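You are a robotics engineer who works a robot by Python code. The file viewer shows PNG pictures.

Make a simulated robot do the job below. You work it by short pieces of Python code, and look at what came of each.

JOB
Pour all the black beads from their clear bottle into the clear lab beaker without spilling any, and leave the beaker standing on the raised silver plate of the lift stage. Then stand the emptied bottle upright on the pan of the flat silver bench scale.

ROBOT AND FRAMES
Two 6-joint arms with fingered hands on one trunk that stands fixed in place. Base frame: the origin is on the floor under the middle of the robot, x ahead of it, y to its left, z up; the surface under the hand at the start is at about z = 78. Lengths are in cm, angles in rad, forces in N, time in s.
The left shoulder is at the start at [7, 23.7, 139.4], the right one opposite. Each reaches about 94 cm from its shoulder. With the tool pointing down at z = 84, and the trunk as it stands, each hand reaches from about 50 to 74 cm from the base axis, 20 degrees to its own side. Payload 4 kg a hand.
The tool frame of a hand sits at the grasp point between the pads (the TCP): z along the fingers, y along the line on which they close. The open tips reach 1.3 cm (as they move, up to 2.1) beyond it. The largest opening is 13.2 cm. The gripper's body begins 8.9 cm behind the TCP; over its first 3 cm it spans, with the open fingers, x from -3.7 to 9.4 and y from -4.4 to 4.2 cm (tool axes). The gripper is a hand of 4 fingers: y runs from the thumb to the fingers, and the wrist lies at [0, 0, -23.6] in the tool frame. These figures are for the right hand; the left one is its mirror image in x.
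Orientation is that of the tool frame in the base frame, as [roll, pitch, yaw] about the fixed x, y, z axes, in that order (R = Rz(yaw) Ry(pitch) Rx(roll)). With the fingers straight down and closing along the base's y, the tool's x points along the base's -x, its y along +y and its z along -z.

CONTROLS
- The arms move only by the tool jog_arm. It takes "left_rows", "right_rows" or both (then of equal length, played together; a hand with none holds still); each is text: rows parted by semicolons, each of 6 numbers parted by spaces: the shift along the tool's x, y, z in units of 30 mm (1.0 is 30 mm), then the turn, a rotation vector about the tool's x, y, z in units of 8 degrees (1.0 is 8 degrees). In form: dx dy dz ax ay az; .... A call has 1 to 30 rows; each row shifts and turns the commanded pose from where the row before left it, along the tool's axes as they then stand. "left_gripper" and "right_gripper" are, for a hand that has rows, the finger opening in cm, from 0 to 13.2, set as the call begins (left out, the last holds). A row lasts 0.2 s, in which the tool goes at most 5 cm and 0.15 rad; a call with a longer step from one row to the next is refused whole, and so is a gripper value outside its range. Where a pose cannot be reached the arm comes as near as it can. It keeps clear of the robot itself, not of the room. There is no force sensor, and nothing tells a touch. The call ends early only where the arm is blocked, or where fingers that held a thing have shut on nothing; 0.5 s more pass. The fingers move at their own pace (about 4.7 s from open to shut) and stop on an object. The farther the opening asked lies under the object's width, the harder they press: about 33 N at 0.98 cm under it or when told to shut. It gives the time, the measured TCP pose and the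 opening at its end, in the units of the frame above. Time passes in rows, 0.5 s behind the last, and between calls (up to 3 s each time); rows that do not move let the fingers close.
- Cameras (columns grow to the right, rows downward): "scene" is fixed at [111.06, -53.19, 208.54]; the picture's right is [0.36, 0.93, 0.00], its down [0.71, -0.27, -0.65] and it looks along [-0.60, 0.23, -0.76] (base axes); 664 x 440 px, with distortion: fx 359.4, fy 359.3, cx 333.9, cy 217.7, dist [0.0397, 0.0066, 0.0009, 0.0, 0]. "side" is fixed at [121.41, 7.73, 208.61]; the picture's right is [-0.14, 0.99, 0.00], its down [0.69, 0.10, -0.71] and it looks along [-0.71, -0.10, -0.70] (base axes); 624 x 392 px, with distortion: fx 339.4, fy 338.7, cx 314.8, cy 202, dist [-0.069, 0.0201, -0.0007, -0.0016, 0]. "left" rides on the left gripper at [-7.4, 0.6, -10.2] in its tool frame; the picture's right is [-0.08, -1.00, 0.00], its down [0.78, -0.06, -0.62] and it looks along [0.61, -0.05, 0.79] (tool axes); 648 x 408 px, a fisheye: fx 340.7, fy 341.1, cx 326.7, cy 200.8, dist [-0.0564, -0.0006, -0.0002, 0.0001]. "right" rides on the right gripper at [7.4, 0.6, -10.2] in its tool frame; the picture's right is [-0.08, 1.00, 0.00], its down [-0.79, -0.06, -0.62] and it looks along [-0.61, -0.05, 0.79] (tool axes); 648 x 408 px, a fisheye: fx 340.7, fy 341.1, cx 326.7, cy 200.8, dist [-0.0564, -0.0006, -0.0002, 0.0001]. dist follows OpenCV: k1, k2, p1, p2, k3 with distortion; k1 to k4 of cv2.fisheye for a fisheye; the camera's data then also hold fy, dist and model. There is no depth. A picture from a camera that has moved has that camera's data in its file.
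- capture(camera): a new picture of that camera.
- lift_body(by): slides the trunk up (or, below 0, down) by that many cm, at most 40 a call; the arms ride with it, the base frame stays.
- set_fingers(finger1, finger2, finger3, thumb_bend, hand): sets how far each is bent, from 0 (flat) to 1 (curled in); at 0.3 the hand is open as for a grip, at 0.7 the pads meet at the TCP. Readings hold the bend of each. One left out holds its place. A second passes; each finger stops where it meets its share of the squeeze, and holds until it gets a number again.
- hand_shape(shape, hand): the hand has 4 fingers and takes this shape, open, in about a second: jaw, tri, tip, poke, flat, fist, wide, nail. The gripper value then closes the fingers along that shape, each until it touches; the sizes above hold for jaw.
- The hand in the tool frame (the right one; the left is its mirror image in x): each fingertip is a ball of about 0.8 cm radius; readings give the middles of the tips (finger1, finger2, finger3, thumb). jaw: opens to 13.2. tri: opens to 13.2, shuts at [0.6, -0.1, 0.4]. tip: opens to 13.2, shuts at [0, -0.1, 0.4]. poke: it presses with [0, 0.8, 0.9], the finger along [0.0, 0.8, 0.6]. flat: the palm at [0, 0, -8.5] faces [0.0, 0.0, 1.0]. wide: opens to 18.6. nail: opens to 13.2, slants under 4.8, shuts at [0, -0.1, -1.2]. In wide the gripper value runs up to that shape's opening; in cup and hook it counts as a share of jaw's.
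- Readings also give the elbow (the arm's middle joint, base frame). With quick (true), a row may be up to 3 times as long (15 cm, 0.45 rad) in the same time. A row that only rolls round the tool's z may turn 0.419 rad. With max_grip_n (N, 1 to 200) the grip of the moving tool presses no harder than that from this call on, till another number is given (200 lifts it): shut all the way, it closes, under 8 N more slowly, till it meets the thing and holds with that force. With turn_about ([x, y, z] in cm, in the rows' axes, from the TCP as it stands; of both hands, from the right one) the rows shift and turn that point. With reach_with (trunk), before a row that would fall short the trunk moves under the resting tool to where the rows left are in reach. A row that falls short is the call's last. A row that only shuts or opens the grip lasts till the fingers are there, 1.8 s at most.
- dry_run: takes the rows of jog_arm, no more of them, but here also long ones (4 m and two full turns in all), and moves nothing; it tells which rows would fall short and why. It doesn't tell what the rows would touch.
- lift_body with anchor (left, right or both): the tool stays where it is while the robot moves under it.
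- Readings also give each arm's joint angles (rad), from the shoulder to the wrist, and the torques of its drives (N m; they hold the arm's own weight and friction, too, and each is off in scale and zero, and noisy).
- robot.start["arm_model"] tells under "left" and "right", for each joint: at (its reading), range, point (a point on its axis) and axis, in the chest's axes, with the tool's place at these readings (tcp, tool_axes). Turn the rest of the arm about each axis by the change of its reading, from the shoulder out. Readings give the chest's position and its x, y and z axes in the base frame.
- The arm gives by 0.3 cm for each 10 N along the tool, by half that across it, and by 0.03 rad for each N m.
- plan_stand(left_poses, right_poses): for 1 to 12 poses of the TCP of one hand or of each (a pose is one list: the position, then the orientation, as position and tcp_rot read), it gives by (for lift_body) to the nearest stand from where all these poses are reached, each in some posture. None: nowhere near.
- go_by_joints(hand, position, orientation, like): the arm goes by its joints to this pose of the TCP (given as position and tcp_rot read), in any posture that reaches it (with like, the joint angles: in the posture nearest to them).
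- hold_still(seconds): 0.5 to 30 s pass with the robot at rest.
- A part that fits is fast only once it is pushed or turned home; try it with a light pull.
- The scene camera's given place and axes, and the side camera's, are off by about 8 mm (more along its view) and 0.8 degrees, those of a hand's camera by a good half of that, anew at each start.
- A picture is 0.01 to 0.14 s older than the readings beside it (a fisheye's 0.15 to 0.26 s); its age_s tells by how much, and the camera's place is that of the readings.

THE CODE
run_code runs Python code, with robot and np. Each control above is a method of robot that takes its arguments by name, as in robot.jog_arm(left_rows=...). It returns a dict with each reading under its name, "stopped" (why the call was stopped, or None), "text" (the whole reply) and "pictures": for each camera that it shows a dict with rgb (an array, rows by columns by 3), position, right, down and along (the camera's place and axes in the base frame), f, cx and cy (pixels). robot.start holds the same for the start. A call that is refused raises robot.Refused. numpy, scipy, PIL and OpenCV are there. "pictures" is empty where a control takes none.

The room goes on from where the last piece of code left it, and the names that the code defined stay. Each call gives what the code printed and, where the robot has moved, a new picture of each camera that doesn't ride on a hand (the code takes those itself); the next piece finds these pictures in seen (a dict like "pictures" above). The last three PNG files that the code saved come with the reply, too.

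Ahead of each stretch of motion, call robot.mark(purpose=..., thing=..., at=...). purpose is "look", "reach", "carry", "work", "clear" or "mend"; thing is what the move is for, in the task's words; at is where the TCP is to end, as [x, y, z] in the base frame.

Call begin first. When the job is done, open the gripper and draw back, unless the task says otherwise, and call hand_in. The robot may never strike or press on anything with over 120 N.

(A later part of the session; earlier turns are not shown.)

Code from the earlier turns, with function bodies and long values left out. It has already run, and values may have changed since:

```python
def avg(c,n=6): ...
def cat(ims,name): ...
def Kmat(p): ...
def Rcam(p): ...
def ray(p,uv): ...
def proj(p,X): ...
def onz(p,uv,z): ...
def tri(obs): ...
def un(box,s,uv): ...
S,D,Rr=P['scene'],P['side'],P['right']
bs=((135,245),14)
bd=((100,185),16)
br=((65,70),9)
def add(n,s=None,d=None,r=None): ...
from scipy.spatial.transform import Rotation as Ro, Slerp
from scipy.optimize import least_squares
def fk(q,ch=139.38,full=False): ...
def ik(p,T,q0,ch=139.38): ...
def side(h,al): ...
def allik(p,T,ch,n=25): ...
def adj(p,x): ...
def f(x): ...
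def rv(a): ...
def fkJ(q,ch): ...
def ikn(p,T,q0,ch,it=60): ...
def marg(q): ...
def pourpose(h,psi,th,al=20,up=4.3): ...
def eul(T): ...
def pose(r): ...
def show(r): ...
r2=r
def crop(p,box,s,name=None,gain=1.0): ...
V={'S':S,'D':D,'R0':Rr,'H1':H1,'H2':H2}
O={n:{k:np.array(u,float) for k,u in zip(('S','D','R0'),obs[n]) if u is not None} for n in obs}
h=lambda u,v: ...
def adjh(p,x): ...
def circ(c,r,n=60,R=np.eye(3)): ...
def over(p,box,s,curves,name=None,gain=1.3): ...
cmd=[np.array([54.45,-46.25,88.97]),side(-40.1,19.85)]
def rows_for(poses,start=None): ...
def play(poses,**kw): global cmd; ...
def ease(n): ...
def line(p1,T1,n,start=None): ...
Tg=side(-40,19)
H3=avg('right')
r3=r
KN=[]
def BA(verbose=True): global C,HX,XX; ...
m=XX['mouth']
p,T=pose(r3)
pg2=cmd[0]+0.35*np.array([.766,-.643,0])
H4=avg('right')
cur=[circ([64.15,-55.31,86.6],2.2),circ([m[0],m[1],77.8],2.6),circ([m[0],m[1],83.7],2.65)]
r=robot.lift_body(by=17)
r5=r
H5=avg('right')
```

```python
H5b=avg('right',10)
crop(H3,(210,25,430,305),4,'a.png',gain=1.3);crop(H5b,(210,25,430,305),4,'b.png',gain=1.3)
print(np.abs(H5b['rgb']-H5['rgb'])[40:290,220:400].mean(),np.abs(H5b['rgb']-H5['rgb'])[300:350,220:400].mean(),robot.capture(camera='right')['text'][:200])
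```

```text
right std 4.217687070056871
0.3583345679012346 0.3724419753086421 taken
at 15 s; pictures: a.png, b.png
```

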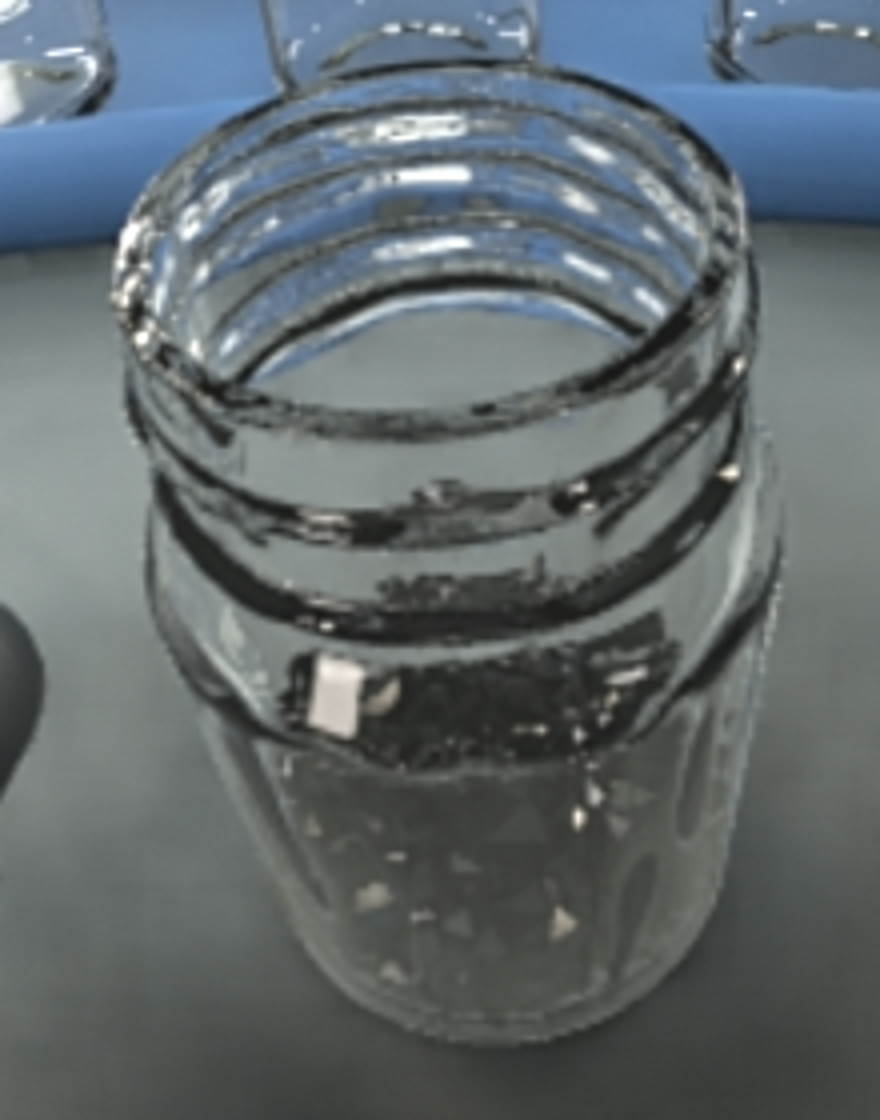

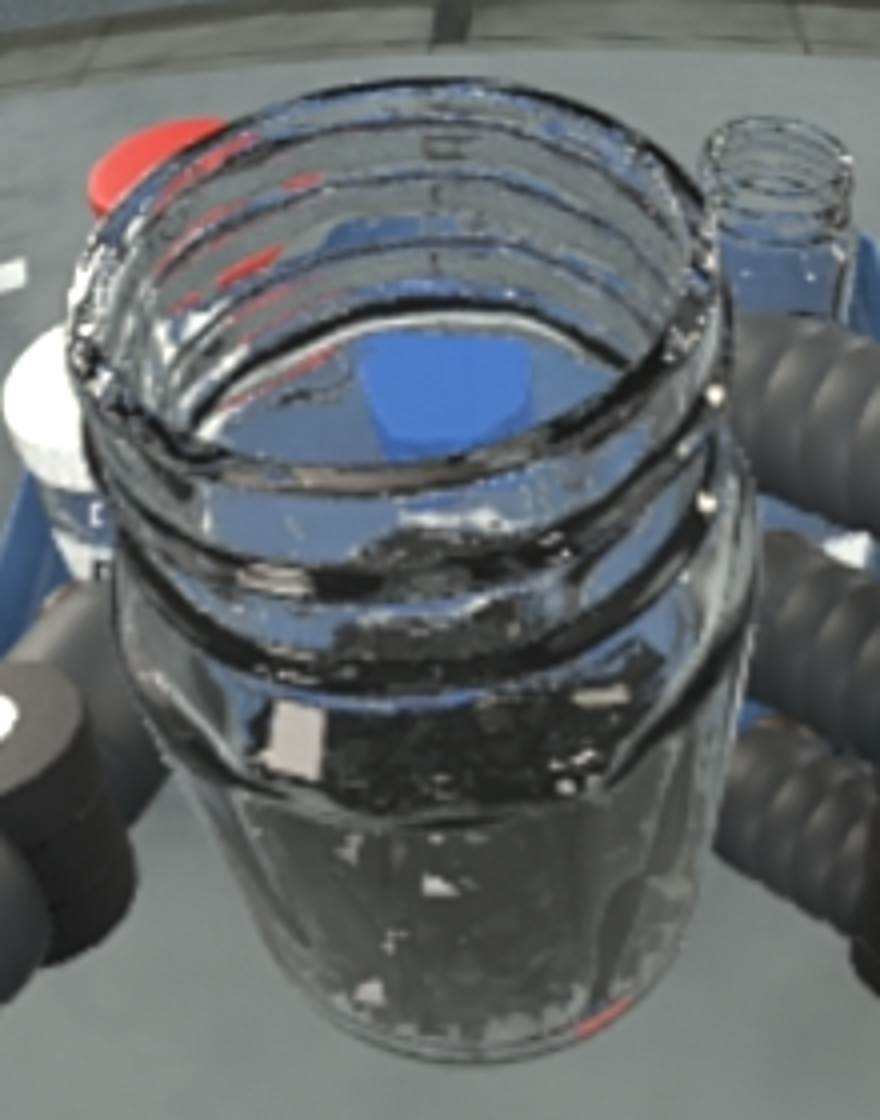

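```python
bx=((210,25),4)
rim3=[un(*bx,u) for u in [(480,58),(300,88),(165,175),(110,285),(225,408),(400,443),(590,408),(720,300),(735,175),(620,85)]]
bot3=[un(*bx,u) for u in [(310,950),(380,1015),(500,1048),(620,1012),(705,925)]]
rim5=[un(*bx,u) for u in [(440,77),(260,112),(125,200),(66,325),(180,462),(360,498),(550,460),(690,330),(700,195),(580,108)]]
bot5=[un(*bx,u) for u in [(285,970),(355,1035),(475,1065),(600,1035),(683,945)]]
rim2=[un((290,25),8,u) for u in [(390,75),(220,108),(125,205),(560,115),(617,200),(350,320)]]
bot2=[un((290,25),8,u) for u in [(195,970),(300,1030),(420,1040),(540,1015),(635,945)]]
rim1=[un((300,120),9,u) for u in [(385,120),(170,275),(595,270),(385,437),(235,175),(545,175)]]
bot1=[un((300,120),9,u) for u in [(225,830),(400,908),(570,835)]]
def cres(p,uvs,c,a,r):
    d=ray(p,uvs);t=((c-p['position'])@a)/(d@a);X=p['position']+d*t[:,None]
    v=X-c;v=v/np.linalg.norm(v,axis=1)[:,None]
    Y=c+r*v;u0=proj(p,Y);tg=proj(p,Y+0.01*np.cross(a,v))-u0;tg/=np.linalg.norm(tg,axis=1)[:,None]
    e=np.array(uvs)-u0;return e[:,0]*tg[:,1]-e[:,1]*tg[:,0]
Z=np.array([0,0,1.])
def f(x):
    o=[]
    for k,a,b in [('H1',rim1,bot1),('H2',rim2,bot2),('H3',rim3,bot3)]:
        o+=[cres(C[k],a,np.array([x[0],x[1],x[2]]),Z,x[4]),cres(C[k],b,np.array([x[0],x[1],x[3]]),Z,x[5])]
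    return np.concatenate(o)
s=least_squares(f,[64.1,-55.3,86.6,77.8,2.2,2.6]);print(s.x,np.std(s.fun));bm=s.x
L=bm[2]-bm[3]
def inhand(Hp,rr,rim,bot):
    p,T=pose(rr);c=adjh(Hp,HX)
    def g(x):
        a=np.array([1,x[3],x[4]]);a=T@(a/np.linalg.norm(a));M=p+T@x[:3]
        return np.r_[cres(c,rim,M,a,bm[4]),cres(c,bot,M-L*a,a,bm[5])]
    s=least_squares(g,[4.5,0,-1.3,0,-.35]);a=np.array([1,*s.x[3:]]);a/=np.linalg.norm(a)
    print('mouth',s.x[:3],'axis',a,'tilt',np.degrees(np.arcsin(a[1:])),'rms',np.std(s.fun));return s.x[:3],a
inhand(H3,r3,rim3,bot3)
Mt,At=inhand(H5b,r5,rim5,bot5)
kR=[un(*br,u) for u in [(110,740),(150,630),(230,597),(330,650),(400,740),(330,985),(230,955),(150,860)]]
kS=[un(*bs,u) for u in [(380,400),(420,480),(510,512),(610,480),(735,340),(690,245),(590,228),(480,255)]]
kD=[un(*bd,u) for u in [(248,390),(290,455),(380,455),(530,390),(565,325),(530,270),(460,247),(270,325)]]
def f(x):return np.concatenate([cres(C[k],u,x[:3],Z,x[3]) for k,u in [('R0',kR),('S',kS),('D',kD)]])
s=least_squares(f,[43,-75,119,3.6]);print('beaker',s.x,np.std(s.fun));BK=s.x[:3].copy();RB=s.x[3]
cu=[circ(BK,RB),circ([BK[0],BK[1],109.9],RB-.1)]
cat([over(C['R0'],(65,70,175,190),6,cu),over(C['S'],(135,245,215,325),8,cu)],'a.png')
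```

```text
[ 63.91 -55.1   86.89  78.3    2.08   2.63] 0.9083771538905253
mouth [ 4.75  0.02 -1.52] axis [ 0.94 -0.01 -0.33] tilt [ -0.33 -19.21] rms 0.7233382046796745
mouth [ 4.51 -0.31 -1.91] axis [ 0.94 -0.   -0.34] tilt [ -0.24 -20.06] rms 0.8126249825782986
beaker [ 43.12 -75.05 119.48   3.5 ] 0.4017935946959794
at 15 s; pictures: a.png
```

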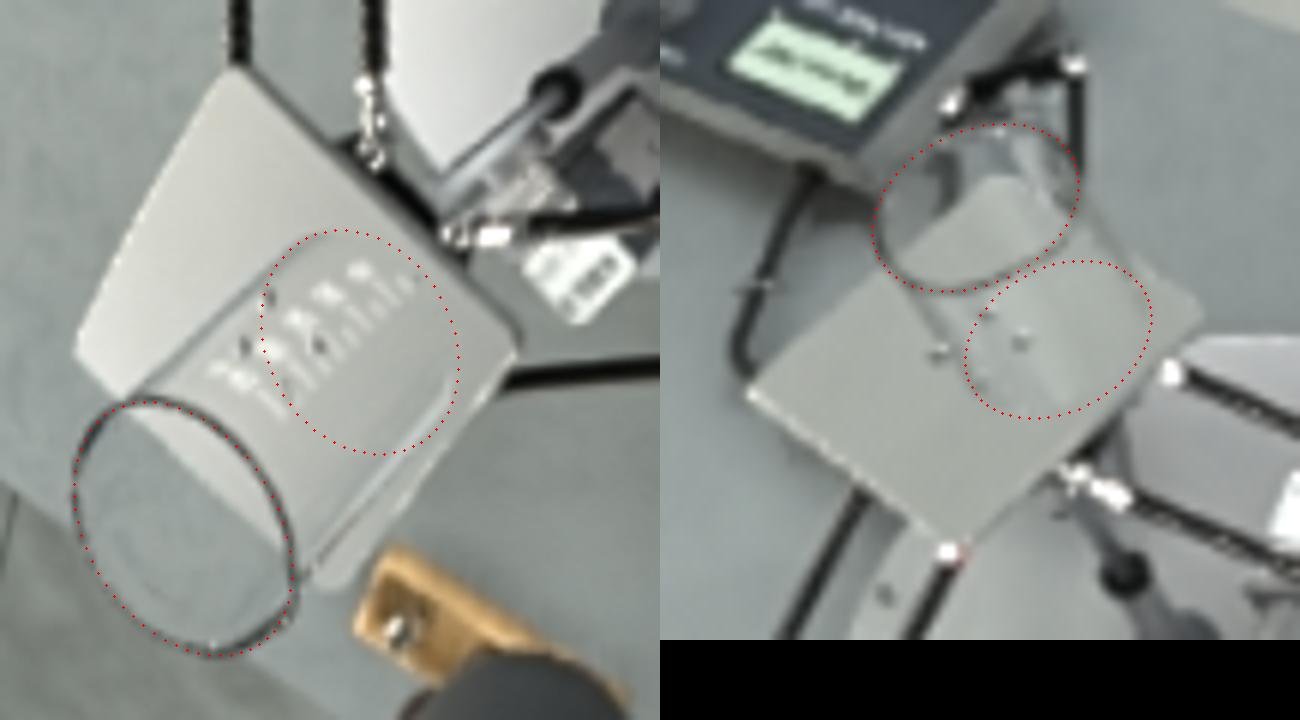

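```python
p5,T5=pose(r5);c5=adjh(H5b,HX)
def ontoolx(uv,x):
    d=T5.T@ray(c5,uv);o=T5.T@(c5['position']-p5);return o+d*(x-o[0])/d[0]
print([ontoolx(h(*u),x) for u,x in [((405,412),1.1),((262,548),1.2),((920,243),3.3),((1075,362),3.4)]])
th_d,th_m=ontoolx(h(405,412),1.1)*[0,1,1],ontoolx(h(262,548),1.2)*[0,1,1]
f_d,f_m=ontoolx(h(920,243),3.3)*[0,1,1],ontoolx(h(1075,362),3.4)*[0,1,1]
def chain(ps,rs,n=4):
    o=[]
    for i in range(len(ps)-1):
        for t in np.linspace(0,1,n):o.append(np.r_[np.array(ps[i])*(1-t)+np.array(ps[i+1])*t,rs[i]*(1-t)+rs[i+1]*t])
    return o
HS=chain([[0,-3.4,.36],th_d,th_m,[0,-3.2,-10]],[.95,1.25,1.4,1.6])
for x in(-2.3,0,2.3):HS+=chain([[x,2.8,.5],f_d+[x,0,0],f_m+[x,0,0],[x,3.4,-9.5]],[.9,1.1,1.3,1.4])
HS+=[[x,y,z,1.5] for x in(-2.6,0,2.6) for y in(-3.1,0,3.1) for z in(-10,-12.5)]
HS+=[[x,y,z,1.0] for x in(5,6.8,8.5) for y in(-1,.6,2.2) for z in(-9.8,-11.8)]
HS+=[[0,0,z,4.2] for z in(-16,-20,-23.6)]
HS=np.array(HS)
def bottle_pts(Mt,At):
    e1=np.cross(At,[0,0,1]);e1/=np.linalg.norm(e1);e2=np.cross(At,e1);o=[]
    for s,r in [(0,2.15),(.5,2.27),(1,2.27),(1.5,2.27),(2,2.3),(2.4,2.5),(2.8,2.67),(3.3,2.67),(4,2.67),(5,2.67),(6,2.67),(7,2.67),(8,2.67),(9,2.6)]:
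        for a in np.linspace(0,2*np.pi,24,endpoint=False):o.append(np.r_[Mt-s*At+r*(np.cos(a)*e1+np.sin(a)*e2),0])
    return np.array(o)
BS=bottle_pts(Mt,At)
PC=np.mean([XX[k] for k in('A','B','C','Dd')],0);pu=XX['C']-XX['B'];pu[2]=0;pu/=np.linalg.norm(pu);pv=np.cross(Z,pu)
def d_beaker(X):
    rr=np.linalg.norm(X[:,:2]-BK[:2],axis=1);dz=np.maximum(X[:,2]-BK[2],0)+np.maximum(109.9-X[:,2],0);return np.hypot(rr-RB,dz)-0.1
def d_stage(X):
    v=X-PC;d=np.sqrt(np.maximum(np.abs(v@pu)-6.2,0)**2+np.maximum(np.abs(v@pv)-6.2,0)**2+np.maximum(np.abs(v[:,2]+1.5)-1.5,0)**2)
    e=(XX['elbow1a']+XX['elbow1b'])/2;u=e-PC;u[2]=0;u/=np.linalg.norm(u)
    for k in('elbow1a','elbow1b'):
        a=XX[k];b=PC+5*u+(a-e)-[0,0,2.5];t=np.clip((X-a)@(b-a)/((b-a)@(b-a)),0,1);d=np.minimum(d,np.linalg.norm(X-a-t[:,None]*(b-a),axis=1)-.9)
    return d
def clear(p,T):
    Xh=p+HS[:,:3]@T.T;Xb=p+BS[:,:3]@T.T
    return np.array([(d_beaker(Xh)-HS[:,3]).min(),d_beaker(Xb).min(),(d_stage(Xh)-HS[:,3]).min(),d_stage(Xb).min()])
def upright(hd):
    T=side(hd,20);a=T@At;w=np.cross(a,Z);return rv(w)@T
def pourpose(hd,psi,th,off=None,hz=None):
    ax=np.array([np.cos(np.radians(psi)),np.sin(np.radians(psi)),0]);d=np.cross(Z,ax)
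    Q=rv(-ax*np.radians(th));T=Q@upright(hd);lip=T@Mt+Q@(2.12*d)
    if off is None:off=np.interp(th,[40,70,100,160],[1.8,1.3,1.2,1.7])
    if hz is None:hz=np.interp(th,[40,55,70,85,100,115,130,170],[4.8,3.2,2.3,1.55,.95,.5,.3,.3])
    return BK+[0,0,hz]-off*d-lip,T
CH=145.45
for hd,dp in [(-85,5),(-88,8),(-90,12),(-86,12),(-92,5)]:
    q=np.array([-0.2,1.0,0,1.7,-.3,-1.8,2.5])
    for th in (40,55,70,85,100,115,130,150,165):
        p,T=pourpose(hd,hd+dp,th);q,e=ikn(p,T,q,CH);print(hd,dp,th,p,q,round(e,2),clear(p,T))
```

```text
[array([ 1.1 , -4.04, -2.14]), array([ 1.2 , -5.48, -5.13]), array([ 3.3 ,  3.91, -1.82]), array([ 3.4 ,  4.76, -4.96])]
-85 5 40 [ 36.45 -76.46 122.1 ] [-0.43  1.45  0.    1.83  0.13 -1.85  2.91] 0.01 [-1.09  1.17  8.41  7.21]
-85 5 55 [ 36.31 -76.48 121.87] [-0.25  1.2   0.    1.78 -0.21 -1.9   2.41] 0.0 [-0.84  0.87  6.82  7.26]
-85 5 70 [ 36.53 -76.44 122.39] [-0.18  1.09  0.    1.73 -0.42 -1.89  2.06] 0.0 [-0.21  0.77  6.26  8.4 ]
-85 5 85 [ 36.92 -76.37 123.03] [-0.15  1.02  0.    1.7  -0.59 -1.86  1.76] 0.01 [0.46 0.82 6.17 9.92]
-85 5 100 [ 37.65 -76.25 123.67] [-0.13  0.97  0.    1.66 -0.73 -1.82  1.49] 0.01 [ 0.91  0.91  6.48 10.5 ]
-85 5 115 [ 38.5  -76.1  124.25] [-0.14  0.94  0.    1.64 -0.84 -1.76  1.24] 0.01 [ 1.23  1.09  7.12 10.08]
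-85 5 130 [ 39.58 -75.9  124.79] [-0.15  0.93  0.    1.63 -0.92 -1.7   1.01] 0.01 [1.55 1.31 5.79 9.89]
-85 5 150 [ 41.24 -75.61 125.23] [-0.18  0.94  0.    1.63 -0.98 -1.61  0.71] 0.0 [1.83 1.54 3.76 9.89]
-85 5 165 [ 42.56 -75.38 125.13] [-0.22  0.96  0.    1.64 -1.   -1.54  0.49] 0.01 [1.42 1.47 3.01 9.9 ]
-88 8 40 [ 36.44 -76.44 122.1 ] [-0.28  1.27  0.    1.8  -0.08 -1.9   2.73] 0.0 [-1.22  1.18  8.28  7.21]
-88 8 55 [ 36.3  -76.47 121.88] [-0.2   1.12  0.    1.74 -0.34 -1.9   2.35] 0.0 [-1.03  0.89  6.64  7.26]
-88 8 70 [ 36.53 -76.43 122.4 ] [-0.15  1.03  0.    1.7  -0.53 -1.88  2.04] 0.02 [-0.37  0.78  6.04  8.4 ]
-88 8 85 [ 36.92 -76.36 123.04] [-0.14  0.98  0.    1.67 -0.68 -1.85  1.76] 0.01 [0.35 0.83 5.92 9.93]
-88 8 100 [ 37.65 -76.23 123.69] [-0.14  0.95  0.    1.64 -0.8  -1.79  1.51] 0.01 [ 0.85  0.92  6.23 10.51]
-88 8 115 [ 38.5  -76.08 124.26] [-0.15  0.93  0.    1.63 -0.9  -1.74  1.28] 0.01 [ 1.19  1.1   6.89 10.09]
-88 8 130 [ 39.59 -75.89 124.8 ] [-0.18  0.93  0.    1.63 -0.96 -1.67  1.05] 0.01 [1.51 1.31 5.43 9.89]
-88 8 150 [ 41.24 -75.59 125.24] [-0.22  0.96  0.    1.64 -1.   -1.59  0.76] 0.0 [1.67 1.54 3.51 9.9 ]
-88 8 165 [ 42.56 -75.36 125.14] [-0.26  0.99  0.    1.65 -1.   -1.52  0.54] 0.01 [1.31 1.47 2.95 9.9 ]
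-90 12 40 [ 36.48 -76.65 122.11] [-0.23  1.19  0.    1.77 -0.21 -1.9   2.67] 0.02 [-1.49  1.16  8.12  7.2 ]
-90 12 55 [ 36.34 -76.68 121.89] [-0.18  1.07  0.    1.71 -0.45 -1.89  2.34] 0.0 [-1.34  0.87  6.43  7.25]
-90 12 70 [ 36.57 -76.63 122.42] [-0.15  1.    0.    1.68 -0.62 -1.85  2.06] 0.01 [-0.65  0.77  5.78  8.4 ]
-90 12 85 [ 36.96 -76.55 123.05] [-0.16  0.96  0.    1.65 -0.76 -1.81  1.81] 0.01 [0.15 0.81 5.62 9.91]
-90 12 100 [ 37.69 -76.4  123.7 ] [-0.17  0.94  0.    1.63 -0.87 -1.76  1.57] 0.01 [ 0.76  0.9   5.91 10.5 ]
-90 12 115 [ 38.54 -76.21 124.27] [-0.2   0.94  0.    1.62 -0.95 -1.7   1.35] 0.01 [ 1.16  1.08  6.58 10.08]
-90 12 130 [ 39.62 -75.98 124.81] [-0.24  0.96  0.    1.63 -0.99 -1.64  1.14] 0.01 [1.47 1.3  4.87 9.88]
-90 12 150 [ 41.27 -75.63 125.24] [-0.31  1.01  0.    1.65 -1.   -1.56  0.86] 0.0 [1.44 1.54 3.26 9.89]
-90 12 165 [ 42.58 -75.36 125.14] [-0.37  1.07  0.    1.68 -0.98 -1.5   0.65] 0.01 [1.17 1.47 2.89 9.9 ]
-86 12 40 [ 36.61 -77.11 122.11] [-0.36  1.33  0.    1.8  -0.08 -1.85  2.81] 0.0 [-1.49  1.16  8.12  7.2 ]
-86 12 55 [ 36.47 -77.15 121.89] [-0.27  1.16  0.    1.75 -0.36 -1.85  2.43] 0.0 [-1.34  0.87  6.43  7.25]
-86 12 70 [ 36.7  -77.09 122.42] [-0.23  1.07  0.    1.71 -0.55 -1.82  2.13] 0.0 [-0.65  0.77  5.78  8.42]
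-86 12 85 [ 37.08 -76.98 123.05] [-0.23  1.03  0.    1.68 -0.7  -1.78  1.87] 0.01 [0.15 0.81 5.61 9.92]
-86 12 100 [ 37.8  -76.77 123.7 ] [-0.24  1.    0.    1.66 -0.82 -1.73  1.64] 0.01 [ 0.76  0.9   5.89 10.5 ]
-86 12 115 [ 38.64 -76.53 124.27] [-0.27  1.    0.    1.65 -0.9  -1.67  1.42] 0.01 [ 1.16  1.08  6.54 10.08]
-86 12 130 [ 39.7  -76.23 124.81] [-0.31  1.02  0.    1.65 -0.95 -1.62  1.21] 0.01 [1.47 1.3  4.84 9.88]
-86 12 150 [ 41.31 -75.76 125.24] [-0.38  1.08  0.    1.67 -0.97 -1.55  0.94] 0.0 [1.44 1.54 3.4  9.89]
-86 12 165 [ 42.6  -75.39 125.14] [-0.45  1.14  0.    1.7  -0.95 -1.49  0.74] 0.01 [1.17 1.47 2.93 9.9 ]
-92 5 40 [ 36.33 -75.63 122.1 ] [-0.15  1.16  0.    1.77 -0.17 -1.96  2.6 ] 0.01 [-1.09  1.17  8.41  7.21]
-92 5 55 [ 36.19 -75.64 121.87] [-0.09  1.04  0.    1.71 -0.39 -1.97  2.25] 0.0 [-0.84  0.87  6.82  7.26]
-92 5 70 [ 36.41 -75.63 122.39] [-0.04  0.96  0.    1.66 -0.57 -1.95  1.94] 0.01 [-0.21  0.77  6.27  8.42]
-92 5 85 [ 36.81 -75.61 123.03] [-0.02  0.91  0.    1.62 -0.72 -1.91  1.66] 0.01 [0.46 0.82 6.2  9.93]
-92 5 100 [ 37.55 -75.57 123.67] [-0.01  0.87  0.    1.59 -0.84 -1.86  1.4 ] 0.01 [ 0.91  0.91  6.54 10.5 ]
-92 5 115 [ 38.41 -75.52 124.25] [-0.02  0.85  0.    1.57 -0.94 -1.8   1.15] 0.01 [ 1.23  1.09  7.21 10.08]
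-92 5 130 [ 39.51 -75.47 124.79] [-0.03  0.84  0.    1.56 -1.01 -1.74  0.92] 0.01 [1.55 1.31 5.92 9.89]
-92 5 150 [ 41.18 -75.38 125.23] [-0.07  0.85  0.    1.57 -1.06 -1.64  0.61] 0.02 [1.83 1.54 3.79 9.89]
-92 5 165 [ 42.52 -75.31 125.13] [-0.1   0.87  0.    1.58 -1.07 -1.57  0.38] 0.0 [1.42 1.47 2.87 9.9 ]
at 15 s; pictures: none, as the robot has not moved
```

```python
from scipy.interpolate import CubicSpline,PchipInterpolator
HD,PSI=-88,-80
hzf=PchipInterpolator([40,58,70,85,100,115,130,175],[8.2,6.2,4.2,2.25,1.2,.6,.4,.4])
offf=PchipInterpolator([40,58,80,100,160,175],[0,.5,1.1,1.2,1.7,1.9])
def PP(th): return pourpose(HD,PSI,th,float(offf(th)),float(hzf(th)))
def ori(hd,th,dp=8):
    ps=np.radians(hd+dp);return rv(-np.array([np.cos(ps),np.sin(ps),0])*np.radians(th))@upright(hd)
def spl(W,n,wr=25,prof=ease):
    T0=W[0][1];Y=np.array([np.r_[p,wr*Ro.from_matrix(T@T0.T).as_rotvec()] for p,T in W])
    s=np.r_[0,np.cumsum(np.linalg.norm(np.diff(Y,axis=0),axis=1))];cs=CubicSpline(s/s[-1],Y,bc_type='natural')
    return [(y[:3],rv(y[3:]/wr)@T0) for y in cs(prof(n))]
def check(path,q,ch):
    pp,TT=cmd
    for p,T in path:
        q,e=ikn(p,T,q,ch);print(p,'tilt %.0f'%np.degrees(np.arccos((T@At)[2])),q,'m %.2f e %.2f'%(marg(q),e),clear(p,T),'step %.1f %.3f'%(np.linalg.norm(p-pp),Ro.from_matrix(T@TT.T).magnitude()));pp,TT=p,T
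    return q
W=[tuple(cmd),(np.array([59,-58,115.]),ori(-52,8)),(np.array([51.5,-65,126.5]),ori(-72,20)),(np.array([43,-73,128.3]),ori(-85,37)),PP(58)]
path=spl(W,24);check(path,np.array(r5['right_joint angles']),CH)
print(robot.dry_run(right_rows=rows_for(path+[PP(t) for t in (75,95,115,135,150,165)]))['text'])
```

```text
[ 64.01 -55.14  82.48] tilt 1 [ 0.54  0.25  0.    0.18 -2.2  -0.56  4.27] m -1.27 e 0.03 [27.07 32.45  5.66  9.18] step 0.4 0.001
[ 63.92 -55.15  83.7 ] tilt 1 [ 0.71  0.25  0.   -0.16 -2.41 -0.67  4.48] m -1.47 e 0.02 [26.41 31.57  4.95  8.74] step 1.2 0.003
[ 63.77 -55.16  85.63] tilt 1 [ 0.83  0.26  0.   -0.36 -2.5  -0.74  4.56] m -1.55 e 0.00 [25.44 30.23  4.14  8.24] step 1.9 0.005
[ 63.57 -55.19  88.21] tilt 1 [ 0.95  0.27  0.   -0.55 -2.57 -0.8   4.6 ] m -1.60 e 0.01 [24.26 28.54  3.93  7.64] step 2.6 0.007
[ 63.3  -55.24  91.34] tilt 2 [ 1.07  0.29  0.   -0.72 -2.61 -0.85  4.63] m -1.63 e 0.01 [23.08 26.65  4.19  7.34] step 3.1 0.010
[ 62.95 -55.34  94.93] tilt 2 [ 1.19  0.31  0.   -0.89 -2.65 -0.9   4.63] m -1.63 e 0.00 [21.33 24.76  4.59  6.97] step 3.6 0.014
[ 62.5  -55.53  98.87] tilt 3 [ 1.32  0.33  0.   -1.04 -2.67 -0.94  4.61] m -1.61 e 0.00 [19.4  23.06  6.58  7.37] step 4.0 0.020
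[ 61.9  -55.85 103.04] tilt 4 [ 1.45  0.36  0.   -1.17 -2.67 -0.97  4.56] m -1.56 e 0.00 [17.94 21.51  9.06  9.34] step 4.2 0.029
[ 61.11 -56.36 107.31] tilt 5 [ 1.57  0.39  0.   -1.29 -2.64 -0.99  4.49] m -1.49 e 0.00 [17.12 20.12 11.46 11.46] step 4.4 0.041
[ 60.09 -57.12 111.54] tilt 6 [ 1.7   0.43  0.   -1.39 -2.59 -1.01  4.39] m -1.43 e 0.00 [16.29 18.46 13.52 13.37] step 4.4 0.057
[ 58.77 -58.19 115.62] tilt 8 [ 1.82  0.46  0.   -1.47 -2.51 -1.03  4.27] m -1.50 e 0.00 [14.95 16.58 14.11 14.88] step 4.4 0.077
[ 57.15 -59.61 119.39] tilt 11 [ 1.92  0.49  0.   -1.52 -2.41 -1.06  4.13] m -1.55 e 0.00 [13.16 14.28 14.14 14.43] step 4.3 0.097
[ 55.2  -61.4  122.67] tilt 14 [ 2.01  0.52  0.   -1.54 -2.3  -1.11  3.98] m -1.58 e 0.00 [10.95 11.51 14.36 13.96] step 4.2 0.110
[ 52.97 -63.55 125.29] tilt 18 [ 2.08  0.57  0.   -1.54 -2.22 -1.17  3.84] m -1.58 e 0.00 [ 8.95  8.63 14.9  14.1 ] step 4.1 0.117
[ 50.49 -66.01 127.13] tilt 22 [ 2.12  0.62  0.   -1.53 -2.17 -1.23  3.72] m -1.57 e 0.00 [ 7.64  6.43 15.65 14.38] step 4.0 0.116
[ 47.91 -68.59 128.19] tilt 26 [ 2.15  0.69  0.   -1.51 -2.15 -1.29  3.6 ] m -1.54 e 0.00 [ 7.23  5.19 16.51 13.98] step 3.8 0.111
[ 45.44 -70.94 128.56] tilt 31 [ 2.16  0.75  0.   -1.48 -2.15 -1.35  3.5 ] m -1.52 e 0.00 [ 6.87  4.15 16.11 13.67] step 3.4 0.106
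[ 43.25 -72.8  128.36] tilt 36 [ 2.14  0.8   0.   -1.46 -2.17 -1.39  3.41] m -1.50 e 0.00 [ 5.76  3.82 15.34 13.45] step 2.9 0.103
[ 41.45 -74.1  127.76] tilt 42 [ 2.12  0.83  0.   -1.45 -2.19 -1.42  3.34] m -1.48 e 0.00 [ 4.55  3.28 13.87 12.89] step 2.3 0.100
[ 39.99 -74.96 127.  ] tilt 47 [ 2.08  0.85  0.   -1.43 -2.21 -1.44  3.28] m -1.47 e 0.00 [ 3.09  2.57 12.48 12.2 ] step 1.9 0.093
[ 38.85 -75.56 126.26] tilt 52 [ 2.04  0.87  0.   -1.42 -2.22 -1.46  3.24] m -1.46 e 0.00 [ 1.74  2.78 11.32 11.56] step 1.5 0.079
[ 38.01 -75.96 125.67] tilt 55 [ 2.01  0.87  0.   -1.42 -2.23 -1.47  3.21] m -1.45 e 0.02 [ 0.79  2.98 10.43 11.06] step 1.1 0.061
[ 37.48 -76.21 125.29] tilt 57 [ 1.99  0.88  0.   -1.41 -2.24 -1.48  3.19] m -1.45 e 0.01 [ 0.22  3.04  9.86 10.75] step 0.7 0.038
[ 37.3  -76.29 125.16] tilt 58 [ 1.99  0.88  0.   -1.41 -2.24 -1.48  3.18] m -1.44 e 0.00 [ 0.04  3.05  9.66 10.64] step 0.2 0.013
right hand would fall short: row 19, 20, 21, 22, 23, 24, 25, 26, 27, 28, 29, 30 (row 19: joint 5 at its end (1 is at the shoulder); short by 2.1 cm and 0.087 rad; the last pose is in reach with the trunk moved by -35.0 cm; with reach_with the robot looks for a place from which the rows are in reach)
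right fingertips at the last pose, as now bent (base frame): [[46.0, -75.8, 141.0], [45.3, -75.1, 143.1], [44.5, -74.5, 145.2], [39.5, -76.8, 141.4]]
at 15 s; pictures: scene, side
```

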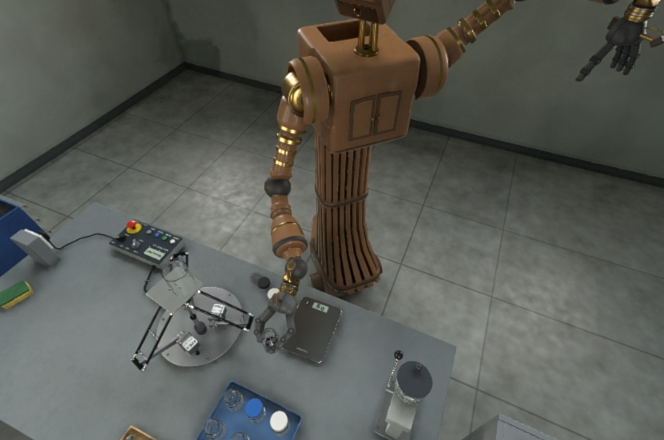

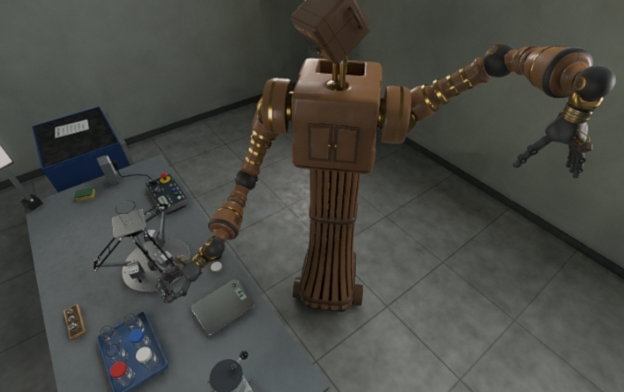

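```python
cmd=[cmd[0]+[0,0,16.95],cmd[1]];print(cmd[0],pose(r5)[0])
HD,PSI=-86,-83
hzf=PchipInterpolator([40,58,70,85,100,115,130,175],[8.8,6.6,4.3,2.25,1.2,.6,.4,.4])
offf=PchipInterpolator([40,58,80,100,160,175],[0,.8,1.3,1.3,1.7,1.9])
latf=PchipInterpolator([40,58,75,90,110,175],[1.8,1.6,.8,.3,.1,.1])
def PP(th):
    p,T=pourpose(HD,PSI,th,float(offf(th)),float(hzf(th)));return p+float(latf(th))*np.array([np.cos(np.radians(PSI)),np.sin(np.radians(PSI)),0]),T
W=[tuple(cmd),(np.array([59.5,-59,115.]),ori(-52,8,3)),(np.array([52,-67,126]),ori(-72,20,3)),(np.array([43,-75,128.3]),ori(-84,38,3)),PP(58)]
path=spl(W,22);rest=[PP(t) for t in (65,72,80,90,100,115,135,158)]
check(path+rest,np.array(r5['right_joint angles']),CH)
print(robot.dry_run(right_rows=rows_for(path+rest))['text'])
```

```text
[ 64.04 -55.14  99.01] [ 64.03 -55.14  98.91]
[ 63.95 -55.2   99.37] tilt 1 [ 0.1   0.39  0.    1.38 -0.75 -0.66  2.83] m 0.17 e 0.00 [20.06 23.99  7.6   8.87] step 0.4 0.004
[ 63.71 -55.39 100.39] tilt 1 [ 0.09  0.4   0.    1.42 -0.71 -0.7   2.8 ] m 0.20 e 0.00 [19.53 23.49  8.13  9.07] step 1.1 0.013
[ 63.31 -55.68 102.01] tilt 2 [ 0.08  0.41  0.    1.47 -0.67 -0.76  2.76] m 0.24 e 0.00 [18.79 22.77  8.91  9.61] step 1.7 0.021
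[ 62.79 -56.09 104.14] tilt 3 [ 0.07  0.44  0.    1.54 -0.63 -0.83  2.71] m 0.29 e 0.00 [17.99 21.72  9.96 10.47] step 2.2 0.028
[ 62.12 -56.62 106.7 ] tilt 4 [ 0.07  0.47  0.    1.61 -0.58 -0.92  2.66] m 0.34 e 0.00 [17.3  20.65 11.21 11.48] step 2.7 0.036
[ 61.32 -57.29 109.57] tilt 5 [ 0.07  0.5   0.    1.68 -0.54 -1.02  2.61] m 0.39 e 0.00 [16.55 19.41 12.55 12.57] step 3.1 0.044
[ 60.36 -58.17 112.63] tilt 7 [ 0.09  0.54  0.    1.75 -0.5  -1.14  2.57] m 0.43 e 0.00 [15.63 17.83 13.78 13.64] step 3.3 0.055
[ 59.21 -59.29 115.72] tilt 8 [ 0.11  0.58  0.    1.8  -0.48 -1.26  2.53] m 0.47 e 0.00 [14.32 16.09 13.7  14.5 ] step 3.5 0.067
[ 57.86 -60.71 118.7 ] tilt 11 [ 0.14  0.62  0.    1.83 -0.46 -1.38  2.5 ] m 0.50 e 0.00 [12.61 13.99 13.51 14.11] step 3.6 0.082
[ 56.27 -62.44 121.44] tilt 13 [ 0.17  0.67  0.    1.85 -0.46 -1.49  2.46] m 0.51 e 0.00 [10.63 11.52 13.65 13.41] step 3.6 0.093
[ 54.43 -64.44 123.82] tilt 16 [ 0.21  0.72  0.    1.85 -0.45 -1.6   2.43] m 0.41 e 0.00 [ 8.49  8.75 13.9  13.23] step 3.6 0.100
[ 52.32 -66.66 125.76] tilt 19 [ 0.22  0.78  0.    1.84 -0.44 -1.69  2.4 ] m 0.32 e 0.00 [ 6.87  6.26 14.53 13.51] step 3.6 0.102
[ 49.98 -69.04 127.19] tilt 23 [ 0.22  0.86  0.    1.82 -0.4  -1.76  2.38] m 0.24 e 0.00 [ 6.27  4.92 15.46 13.55] step 3.6 0.101
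[ 47.56 -71.36 128.09] tilt 28 [ 0.2   0.94  0.    1.8  -0.36 -1.82  2.36] m 0.19 e 0.00 [ 6.82  4.25 16.11 13.41] step 3.5 0.099
[ 45.23 -73.36 128.45] tilt 32 [ 0.15  1.02  0.    1.79 -0.31 -1.86  2.36] m 0.15 e 0.00 [ 6.22  3.88 15.74 13.55] step 3.1 0.097
[ 43.14 -74.91 128.32] tilt 38 [ 0.09  1.09  0.    1.77 -0.26 -1.88  2.35] m 0.12 e 0.00 [ 5.6   4.31 15.19 13.42] step 2.6 0.095
[ 41.37 -75.95 127.83] tilt 43 [ 0.02  1.14  0.    1.76 -0.22 -1.9   2.34] m 0.11 e 0.00 [ 4.47  3.39 13.99 12.97] step 2.1 0.093
[ 39.91 -76.63 127.18] tilt 48 [-0.04  1.19  0.    1.76 -0.19 -1.91  2.33] m 0.10 e 0.00 [ 3.17  2.9  12.86 12.39] step 1.7 0.086
[ 38.75 -77.08 126.53] tilt 52 [-0.1   1.22  0.    1.76 -0.17 -1.92  2.32] m 0.09 e 0.00 [ 2.16  3.26 11.85 11.84] step 1.4 0.074
[ 37.89 -77.39 126.  ] tilt 55 [-0.14  1.24  0.    1.76 -0.15 -1.92  2.31] m 0.09 e 0.00 [ 1.39  3.51 11.05 11.4 ] step 1.1 0.057
[ 37.34 -77.57 125.66] tilt 57 [-0.17  1.25  0.    1.76 -0.15 -1.92  2.3 ] m 0.08 e 0.01 [ 0.87  3.61 10.54 11.13] step 0.7 0.036
[ 37.16 -77.63 125.54] tilt 58 [-0.18  1.25  0.    1.75 -0.15 -1.93  2.3 ] m 0.08 e 0.00 [ 0.68  3.64 10.36 11.03] step 0.2 0.012
[ 36.88 -77.39 124.86] tilt 65 [-0.15  1.18  0.    1.74 -0.27 -1.93  2.14] m 0.08 e 0.00 [-0.49  3.18  9.16 10.63] step 0.8 0.122
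[ 36.71 -77.02 124.25] tilt 72 [-0.13  1.11  0.    1.72 -0.38 -1.93  1.98] m 0.08 e 0.00 [-0.53  2.47  8.1  10.38] step 0.7 0.122
[ 36.73 -76.68 123.83] tilt 80 [-0.12  1.05  0.    1.7  -0.5  -1.91  1.82] m 0.09 e 0.00 [ 0.1   1.76  7.28 10.43] step 0.5 0.140
[ 37.04 -76.34 123.73] tilt 90 [-0.1   0.99  0.    1.67 -0.62 -1.89  1.62] m 0.12 e 0.00 [ 0.64  1.33  6.87 10.89] step 0.5 0.175
[ 37.52 -76.14 123.92] tilt 100 [-0.08  0.95  0.    1.65 -0.73 -1.85  1.43] m 0.15 e 0.00 [ 1.    1.17  6.9  10.75] step 0.5 0.175
[ 38.45 -75.96 124.34] tilt 115 [-0.07  0.91  0.    1.62 -0.85 -1.79  1.18] m 0.21 e 0.01 [ 1.27  1.19  7.4  10.18] step 1.0 0.262
[ 39.97 -75.78 125.05] tilt 135 [-0.09  0.89  0.    1.6  -0.96 -1.7   0.86] m 0.30 e 0.00 [1.69 1.47 5.57 9.98] step 1.7 0.349
[ 41.91 -75.54 125.32] tilt 158 [-0.12  0.89  0.    1.6  -1.02 -1.6   0.51] m 0.41 e 0.00 [1.56 1.52 3.36 9.99] step 2.0 0.401
every row is in reach
right fingertips at the last pose, as now bent (base frame): [[45.3, -76.3, 124.5], [44.5, -75.6, 126.6], [43.6, -75.0, 128.6], [38.8, -76.5, 124.2]]
at 15 s; pictures: scene, side
```

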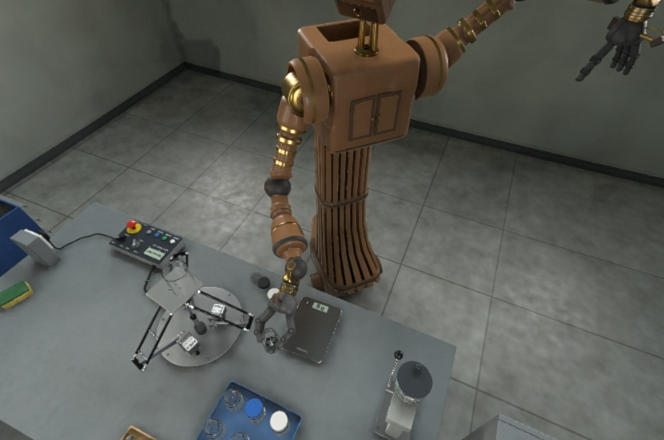

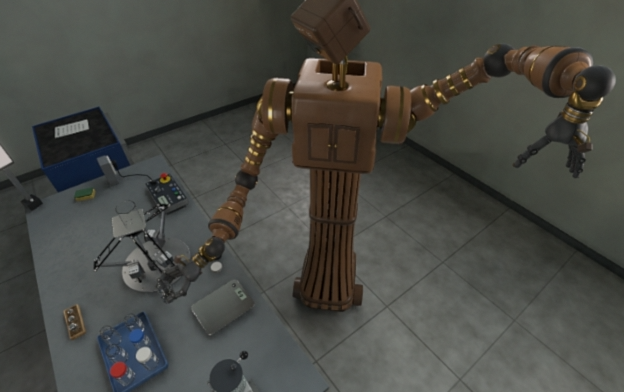

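```python
HD,PSI=-84,-80
hzf=PchipInterpolator([40,58,70,85,100,115,130,175],[8.8,6.8,4.5,2.35,1.25,.6,.4,.4])
offf=PchipInterpolator([40,58,80,100,160,175],[0,.8,1.3,1.3,1.7,1.9])
latf=PchipInterpolator([40,58,75,90,110,175],[-1.8,-1.8,-1.1,-.45,-.15,-.1])
W=[tuple(cmd),(np.array([59.5,-58.5,115.]),ori(-52,8,4)),(np.array([52,-65,126]),ori(-70,20,4)),(np.array([43,-71.7,128.3]),ori(-82,38,4)),PP(58)]
path=spl(W,22);rest=[PP(t) for t in (65,72,80,90,100,115,135,158)]
check(path+rest,np.array(r5['right_joint angles']),CH)
print(robot.dry_run(right_rows=rows_for(path+rest))['text'])
```

```text
[ 63.96 -55.19  99.36] tilt 1 [ 0.1   0.39  0.    1.38 -0.75 -0.66  2.83] m 0.17 e 0.00 [20.07 24.    7.6   8.87] step 0.4 0.004
[ 63.72 -55.35 100.35] tilt 1 [ 0.09  0.39  0.    1.42 -0.72 -0.7   2.8 ] m 0.20 e 0.00 [19.58 23.53  8.13  9.08] step 1.0 0.013
[ 63.35 -55.6  101.92] tilt 2 [ 0.08  0.41  0.    1.47 -0.68 -0.75  2.76] m 0.24 e 0.00 [18.89 22.85  8.92  9.61] step 1.6 0.021
[ 62.84 -55.95 104.  ] tilt 2 [ 0.07  0.43  0.    1.53 -0.63 -0.83  2.71] m 0.29 e 0.00 [18.14 21.87  9.97 10.48] step 2.2 0.028
[ 62.2 -56.4 106.5] tilt 4 [ 0.07  0.46  0.    1.6  -0.59 -0.92  2.66] m 0.34 e 0.00 [17.52 20.87 11.23 11.51] step 2.6 0.035
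[ 61.42 -56.98 109.32] tilt 5 [ 0.07  0.49  0.    1.68 -0.55 -1.02  2.62] m 0.38 e 0.00 [16.86 19.72 12.61 12.63] step 3.0 0.043
[ 60.46 -57.71 112.35] tilt 6 [ 0.09  0.52  0.    1.74 -0.52 -1.13  2.57] m 0.43 e 0.00 [16.05 18.25 13.9  13.76] step 3.3 0.053
[ 59.31 -58.66 115.47] tilt 8 [ 0.11  0.56  0.    1.8  -0.5  -1.25  2.53] m 0.47 e 0.00 [14.87 16.62 14.08 14.74] step 3.5 0.064
[ 57.93 -59.85 118.52] tilt 10 [ 0.13  0.6   0.    1.84 -0.48 -1.37  2.49] m 0.51 e 0.00 [13.31 14.66 13.92 14.56] step 3.6 0.076
[ 56.29 -61.3  121.37] tilt 13 [ 0.16  0.65  0.    1.87 -0.47 -1.49  2.45] m 0.52 e 0.00 [11.5  12.35 14.08 13.9 ] step 3.6 0.087
[ 54.38 -62.97 123.85] tilt 16 [ 0.19  0.7   0.    1.89 -0.47 -1.6   2.41] m 0.41 e 0.00 [ 9.52  9.75 14.36 13.74] step 3.6 0.095
[ 52.2  -64.83 125.85] tilt 20 [ 0.2   0.76  0.    1.89 -0.46 -1.7   2.37] m 0.31 e 0.00 [ 8.02  7.42 14.94 14.  ] step 3.5 0.100
[ 49.8  -66.81 127.27] tilt 24 [ 0.2   0.83  0.    1.89 -0.43 -1.78  2.35] m 0.22 e 0.00 [ 7.23  5.79 15.7  14.04] step 3.4 0.102
[ 47.33 -68.74 128.11] tilt 28 [ 0.17  0.91  0.    1.88 -0.4  -1.85  2.33] m 0.16 e 0.00 [ 7.22  4.82 16.48 13.68] step 3.2 0.102
[ 44.96 -70.44 128.42] tilt 33 [ 0.12  0.99  0.    1.88 -0.35 -1.9   2.33] m 0.11 e 0.00 [ 6.62  4.01 15.82 13.52] step 2.9 0.099
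[ 42.84 -71.79 128.27] tilt 38 [ 0.06  1.07  0.    1.87 -0.3  -1.94  2.33] m 0.07 e 0.00 [ 5.59  3.68 15.22 13.38] step 2.5 0.096
[ 41.04 -72.76 127.81] tilt 44 [-0.02  1.14  0.    1.87 -0.24 -1.96  2.34] m 0.05 e 0.00 [ 4.75  3.25 14.01 12.96] step 2.1 0.091
[ 39.55 -73.45 127.21] tilt 48 [-0.1   1.19  0.    1.87 -0.2  -1.97  2.35] m 0.03 e 0.00 [ 3.74  3.07 12.84 12.44] step 1.8 0.083
[ 38.35 -73.95 126.63] tilt 52 [-0.17  1.24  0.    1.87 -0.16 -1.98  2.36] m 0.03 e 0.00 [ 2.85  3.42 11.94 11.94] step 1.4 0.070
[ 37.46 -74.3  126.16] tilt 55 [-0.22  1.28  0.    1.87 -0.13 -1.99  2.37] m 0.02 e 0.00 [ 2.25  3.69 11.25 11.57] step 1.1 0.054
[ 36.9  -74.52 125.85] tilt 57 [-0.25  1.3   0.    1.87 -0.11 -1.99  2.38] m 0.02 e 0.02 [ 1.94  3.79 10.82 11.34] step 0.7 0.034
[ 36.71 -74.59 125.75] tilt 58 [-0.27  1.31  0.    1.87 -0.1  -1.99  2.38] m 0.02 e 0.00 [ 1.85  3.82 10.67 11.26] step 0.2 0.012
[ 36.5  -74.82 125.09] tilt 65 [-0.23  1.22  0.    1.84 -0.24 -1.98  2.19] m 0.03 e 0.00 [ 1.16  3.38  9.53 10.88] step 0.7 0.122
[ 36.44 -75.2  124.45] tilt 72 [-0.21  1.15  0.    1.81 -0.36 -1.96  2.03] m 0.05 e 0.00 [ 0.76  2.65  8.44 10.58] step 0.7 0.122
[ 36.57 -75.56 123.96] tilt 80 [-0.18  1.09  0.    1.76 -0.48 -1.92  1.86] m 0.08 e 0.00 [ 0.77  1.89  7.53 10.56] step 0.6 0.140
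[ 36.99 -75.91 123.82] tilt 90 [-0.16  1.03  0.    1.72 -0.6  -1.88  1.66] m 0.13 e 0.00 [ 0.93  1.4   6.97 10.97] step 0.6 0.175
[ 37.51 -76.02 123.97] tilt 100 [-0.14  0.99  0.    1.69 -0.7  -1.84  1.48] m 0.17 e 0.00 [ 1.1   1.22  6.92 10.8 ] step 0.6 0.175
[ 38.47 -75.96 124.35] tilt 115 [-0.13  0.95  0.    1.65 -0.82 -1.77  1.23] m 0.24 e 0.01 [ 1.31  1.19  7.33 10.18] step 1.0 0.262
[ 39.98 -75.72 125.05] tilt 135 [-0.15  0.93  0.    1.64 -0.93 -1.68  0.91] m 0.32 e 0.00 [1.75 1.47 5.45 9.99] step 1.7 0.349
[ 41.9  -75.4  125.32] tilt 158 [-0.19  0.94  0.    1.64 -0.99 -1.58  0.57] m 0.43 e 0.00 [1.71 1.52 3.46 9.99] step 2.0 0.401
every row is in reach
right fingertips at the last pose, as now bent (base frame): [[45.4, -76.0, 124.6], [44.5, -75.3, 126.6], [43.6, -74.7, 128.6], [38.9, -76.6, 124.2]]
at 15 s; pictures: scene, side
```

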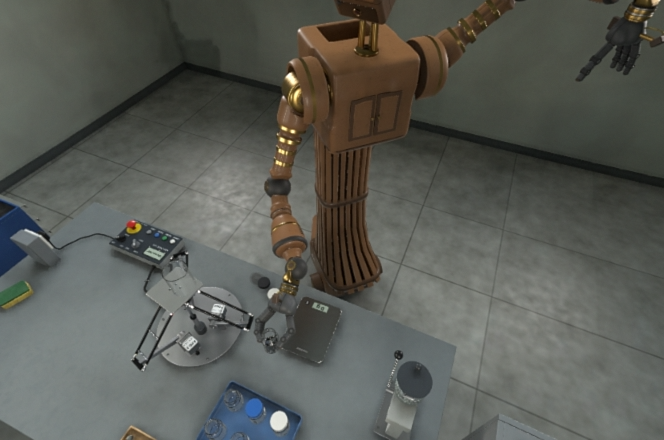

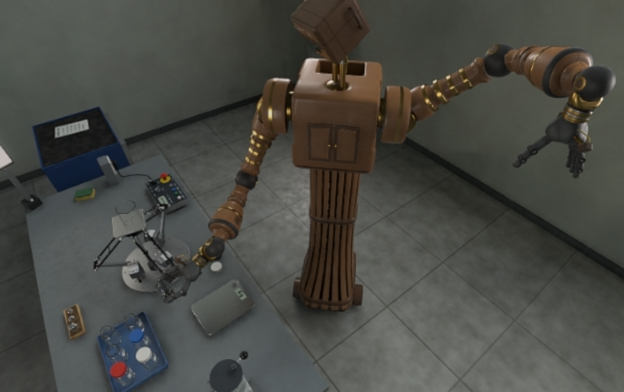

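```python
HD,PSI=-82,-78
hzf=PchipInterpolator([40,58,70,85,100,115,130,175],[10,8.0,5.4,2.7,1.3,.6,.4,.4])
offf=PchipInterpolator([40,58,70,85,100,160,175],[-4,-1.0,.5,1.3,1.4,1.7,1.9])
latf=PchipInterpolator([40,58,75,90,110,175],[-1.5,-1.5,-1.1,-.5,-.15,-.1])
W=[tuple(cmd),(np.array([59.5,-58.8,115.]),ori(-52,8,4)),(np.array([52.5,-65.5,125.8]),ori(-68,20,4)),(np.array([44,-72,128.4]),ori(-79,39,4)),PP(58)]
path=spl(W,22);rest=[PP(t) for t in (65,72,80,90,100,115,135,158)]
check(path[10:]+rest,np.array([.19,.7,0,1.89,-.47,-1.6,2.41]),CH)
print(robot.dry_run(right_rows=rows_for(path+rest))['text'])
```

```text
[ 54.94 -63.25 123.39] tilt 16 [ 0.17  0.72  0.    1.88 -0.44 -1.56  2.43] m 0.45 e 0.00 [ 9.47  9.89 14.12 13.58] step 27.3 0.487
[ 52.94 -65.11 125.45] tilt 19 [ 0.19  0.78  0.    1.89 -0.42 -1.65  2.39] m 0.36 e 0.00 [ 7.87  7.5  14.7  13.83] step 3.4 0.093
[ 50.72 -67.04 126.94] tilt 23 [ 0.18  0.85  0.    1.89 -0.39 -1.73  2.37] m 0.28 e 0.00 [ 7.    5.86 15.46 14.02] step 3.3 0.098
[ 48.43 -68.89 127.88] tilt 28 [ 0.16  0.92  0.    1.88 -0.36 -1.8   2.34] m 0.21 e 0.00 [ 6.96  5.01 16.35 13.69] step 3.1 0.100
[ 46.22 -70.53 128.34] tilt 33 [ 0.11  1.    0.    1.88 -0.33 -1.84  2.33] m 0.16 e 0.00 [ 7.01  4.14 15.94 13.49] step 2.8 0.100
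[ 44.23 -71.86 128.41] tilt 38 [ 0.06  1.07  0.    1.87 -0.29 -1.88  2.32] m 0.13 e 0.00 [ 5.87  3.82 15.43 13.52] step 2.4 0.097
[ 42.54 -72.84 128.2 ] tilt 44 [-0.    1.13  0.    1.87 -0.25 -1.91  2.31] m 0.10 e 0.00 [ 5.21  3.69 14.57 13.35] step 2.0 0.093
[ 41.15 -73.55 127.86] tilt 48 [-0.06  1.17  0.    1.86 -0.22 -1.92  2.3 ] m 0.08 e 0.00 [ 4.43  3.38 13.53 13.08] step 1.6 0.084
[ 40.04 -74.06 127.5 ] tilt 52 [-0.11  1.21  0.    1.86 -0.2  -1.94  2.29] m 0.07 e 0.00 [ 3.65  3.29 12.75 12.82] step 1.3 0.071
[ 39.21 -74.43 127.21] tilt 55 [-0.15  1.24  0.    1.86 -0.18 -1.95  2.28] m 0.06 e 0.00 [ 3.03  3.58 12.21 12.61] step 0.9 0.054
[ 38.7  -74.65 127.01] tilt 57 [-0.18  1.26  0.    1.86 -0.17 -1.95  2.28] m 0.06 e 0.01 [ 2.67  3.77 11.86 12.48] step 0.6 0.034
[ 38.52 -74.73 126.95] tilt 58 [-0.19  1.27  0.    1.86 -0.17 -1.95  2.28] m 0.05 e 0.00 [ 2.55  3.84 11.74 12.43] step 0.2 0.012
[ 37.56 -75.04 126.15] tilt 65 [-0.23  1.26  0.    1.85 -0.21 -1.96  2.19] m 0.05 e 0.00 [ 1.52  3.85 10.47 11.9 ] step 1.3 0.122
[ 37.   -75.37 125.28] tilt 72 [-0.24  1.21  0.    1.82 -0.3  -1.94  2.06] m 0.06 e 0.00 [ 0.85  3.27  9.2  11.38] step 1.1 0.122
[ 36.73 -75.72 124.48] tilt 80 [-0.23  1.15  0.    1.79 -0.42 -1.92  1.9 ] m 0.09 e 0.00 [ 0.75  2.36  8.01 11.05] step 0.9 0.140
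[ 36.96 -76.09 124.04] tilt 90 [-0.21  1.08  0.    1.75 -0.55 -1.87  1.71] m 0.14 e 0.00 [ 1.    1.62  7.19 11.19] step 0.6 0.175
[ 37.45 -76.22 124.02] tilt 100 [-0.19  1.03  0.    1.71 -0.66 -1.83  1.52] m 0.18 e 0.00 [ 1.21  1.29  6.96 10.85] step 0.5 0.175
[ 38.37 -76.15 124.35] tilt 115 [-0.18  0.98  0.    1.68 -0.79 -1.76  1.26] m 0.24 e 0.01 [ 1.44  1.16  7.32 10.18] step 1.0 0.262
[ 39.92 -75.85 125.05] tilt 135 [-0.19  0.96  0.    1.66 -0.9  -1.68  0.95] m 0.33 e 0.00 [1.82 1.41 5.39 9.99] step 1.7 0.349
[ 41.91 -75.44 125.32] tilt 158 [-0.23  0.97  0.    1.66 -0.97 -1.57  0.6 ] m 0.44 e 0.00 [1.71 1.52 3.48 9.99] step 2.0 0.401
every row is in reach
right fingertips at the last pose, as now bent (base frame): [[45.4, -75.9, 124.6], [44.5, -75.3, 126.6], [43.6, -74.7, 128.6], [39.0, -76.7, 124.2]]
at 15 s; pictures: scene, side
```

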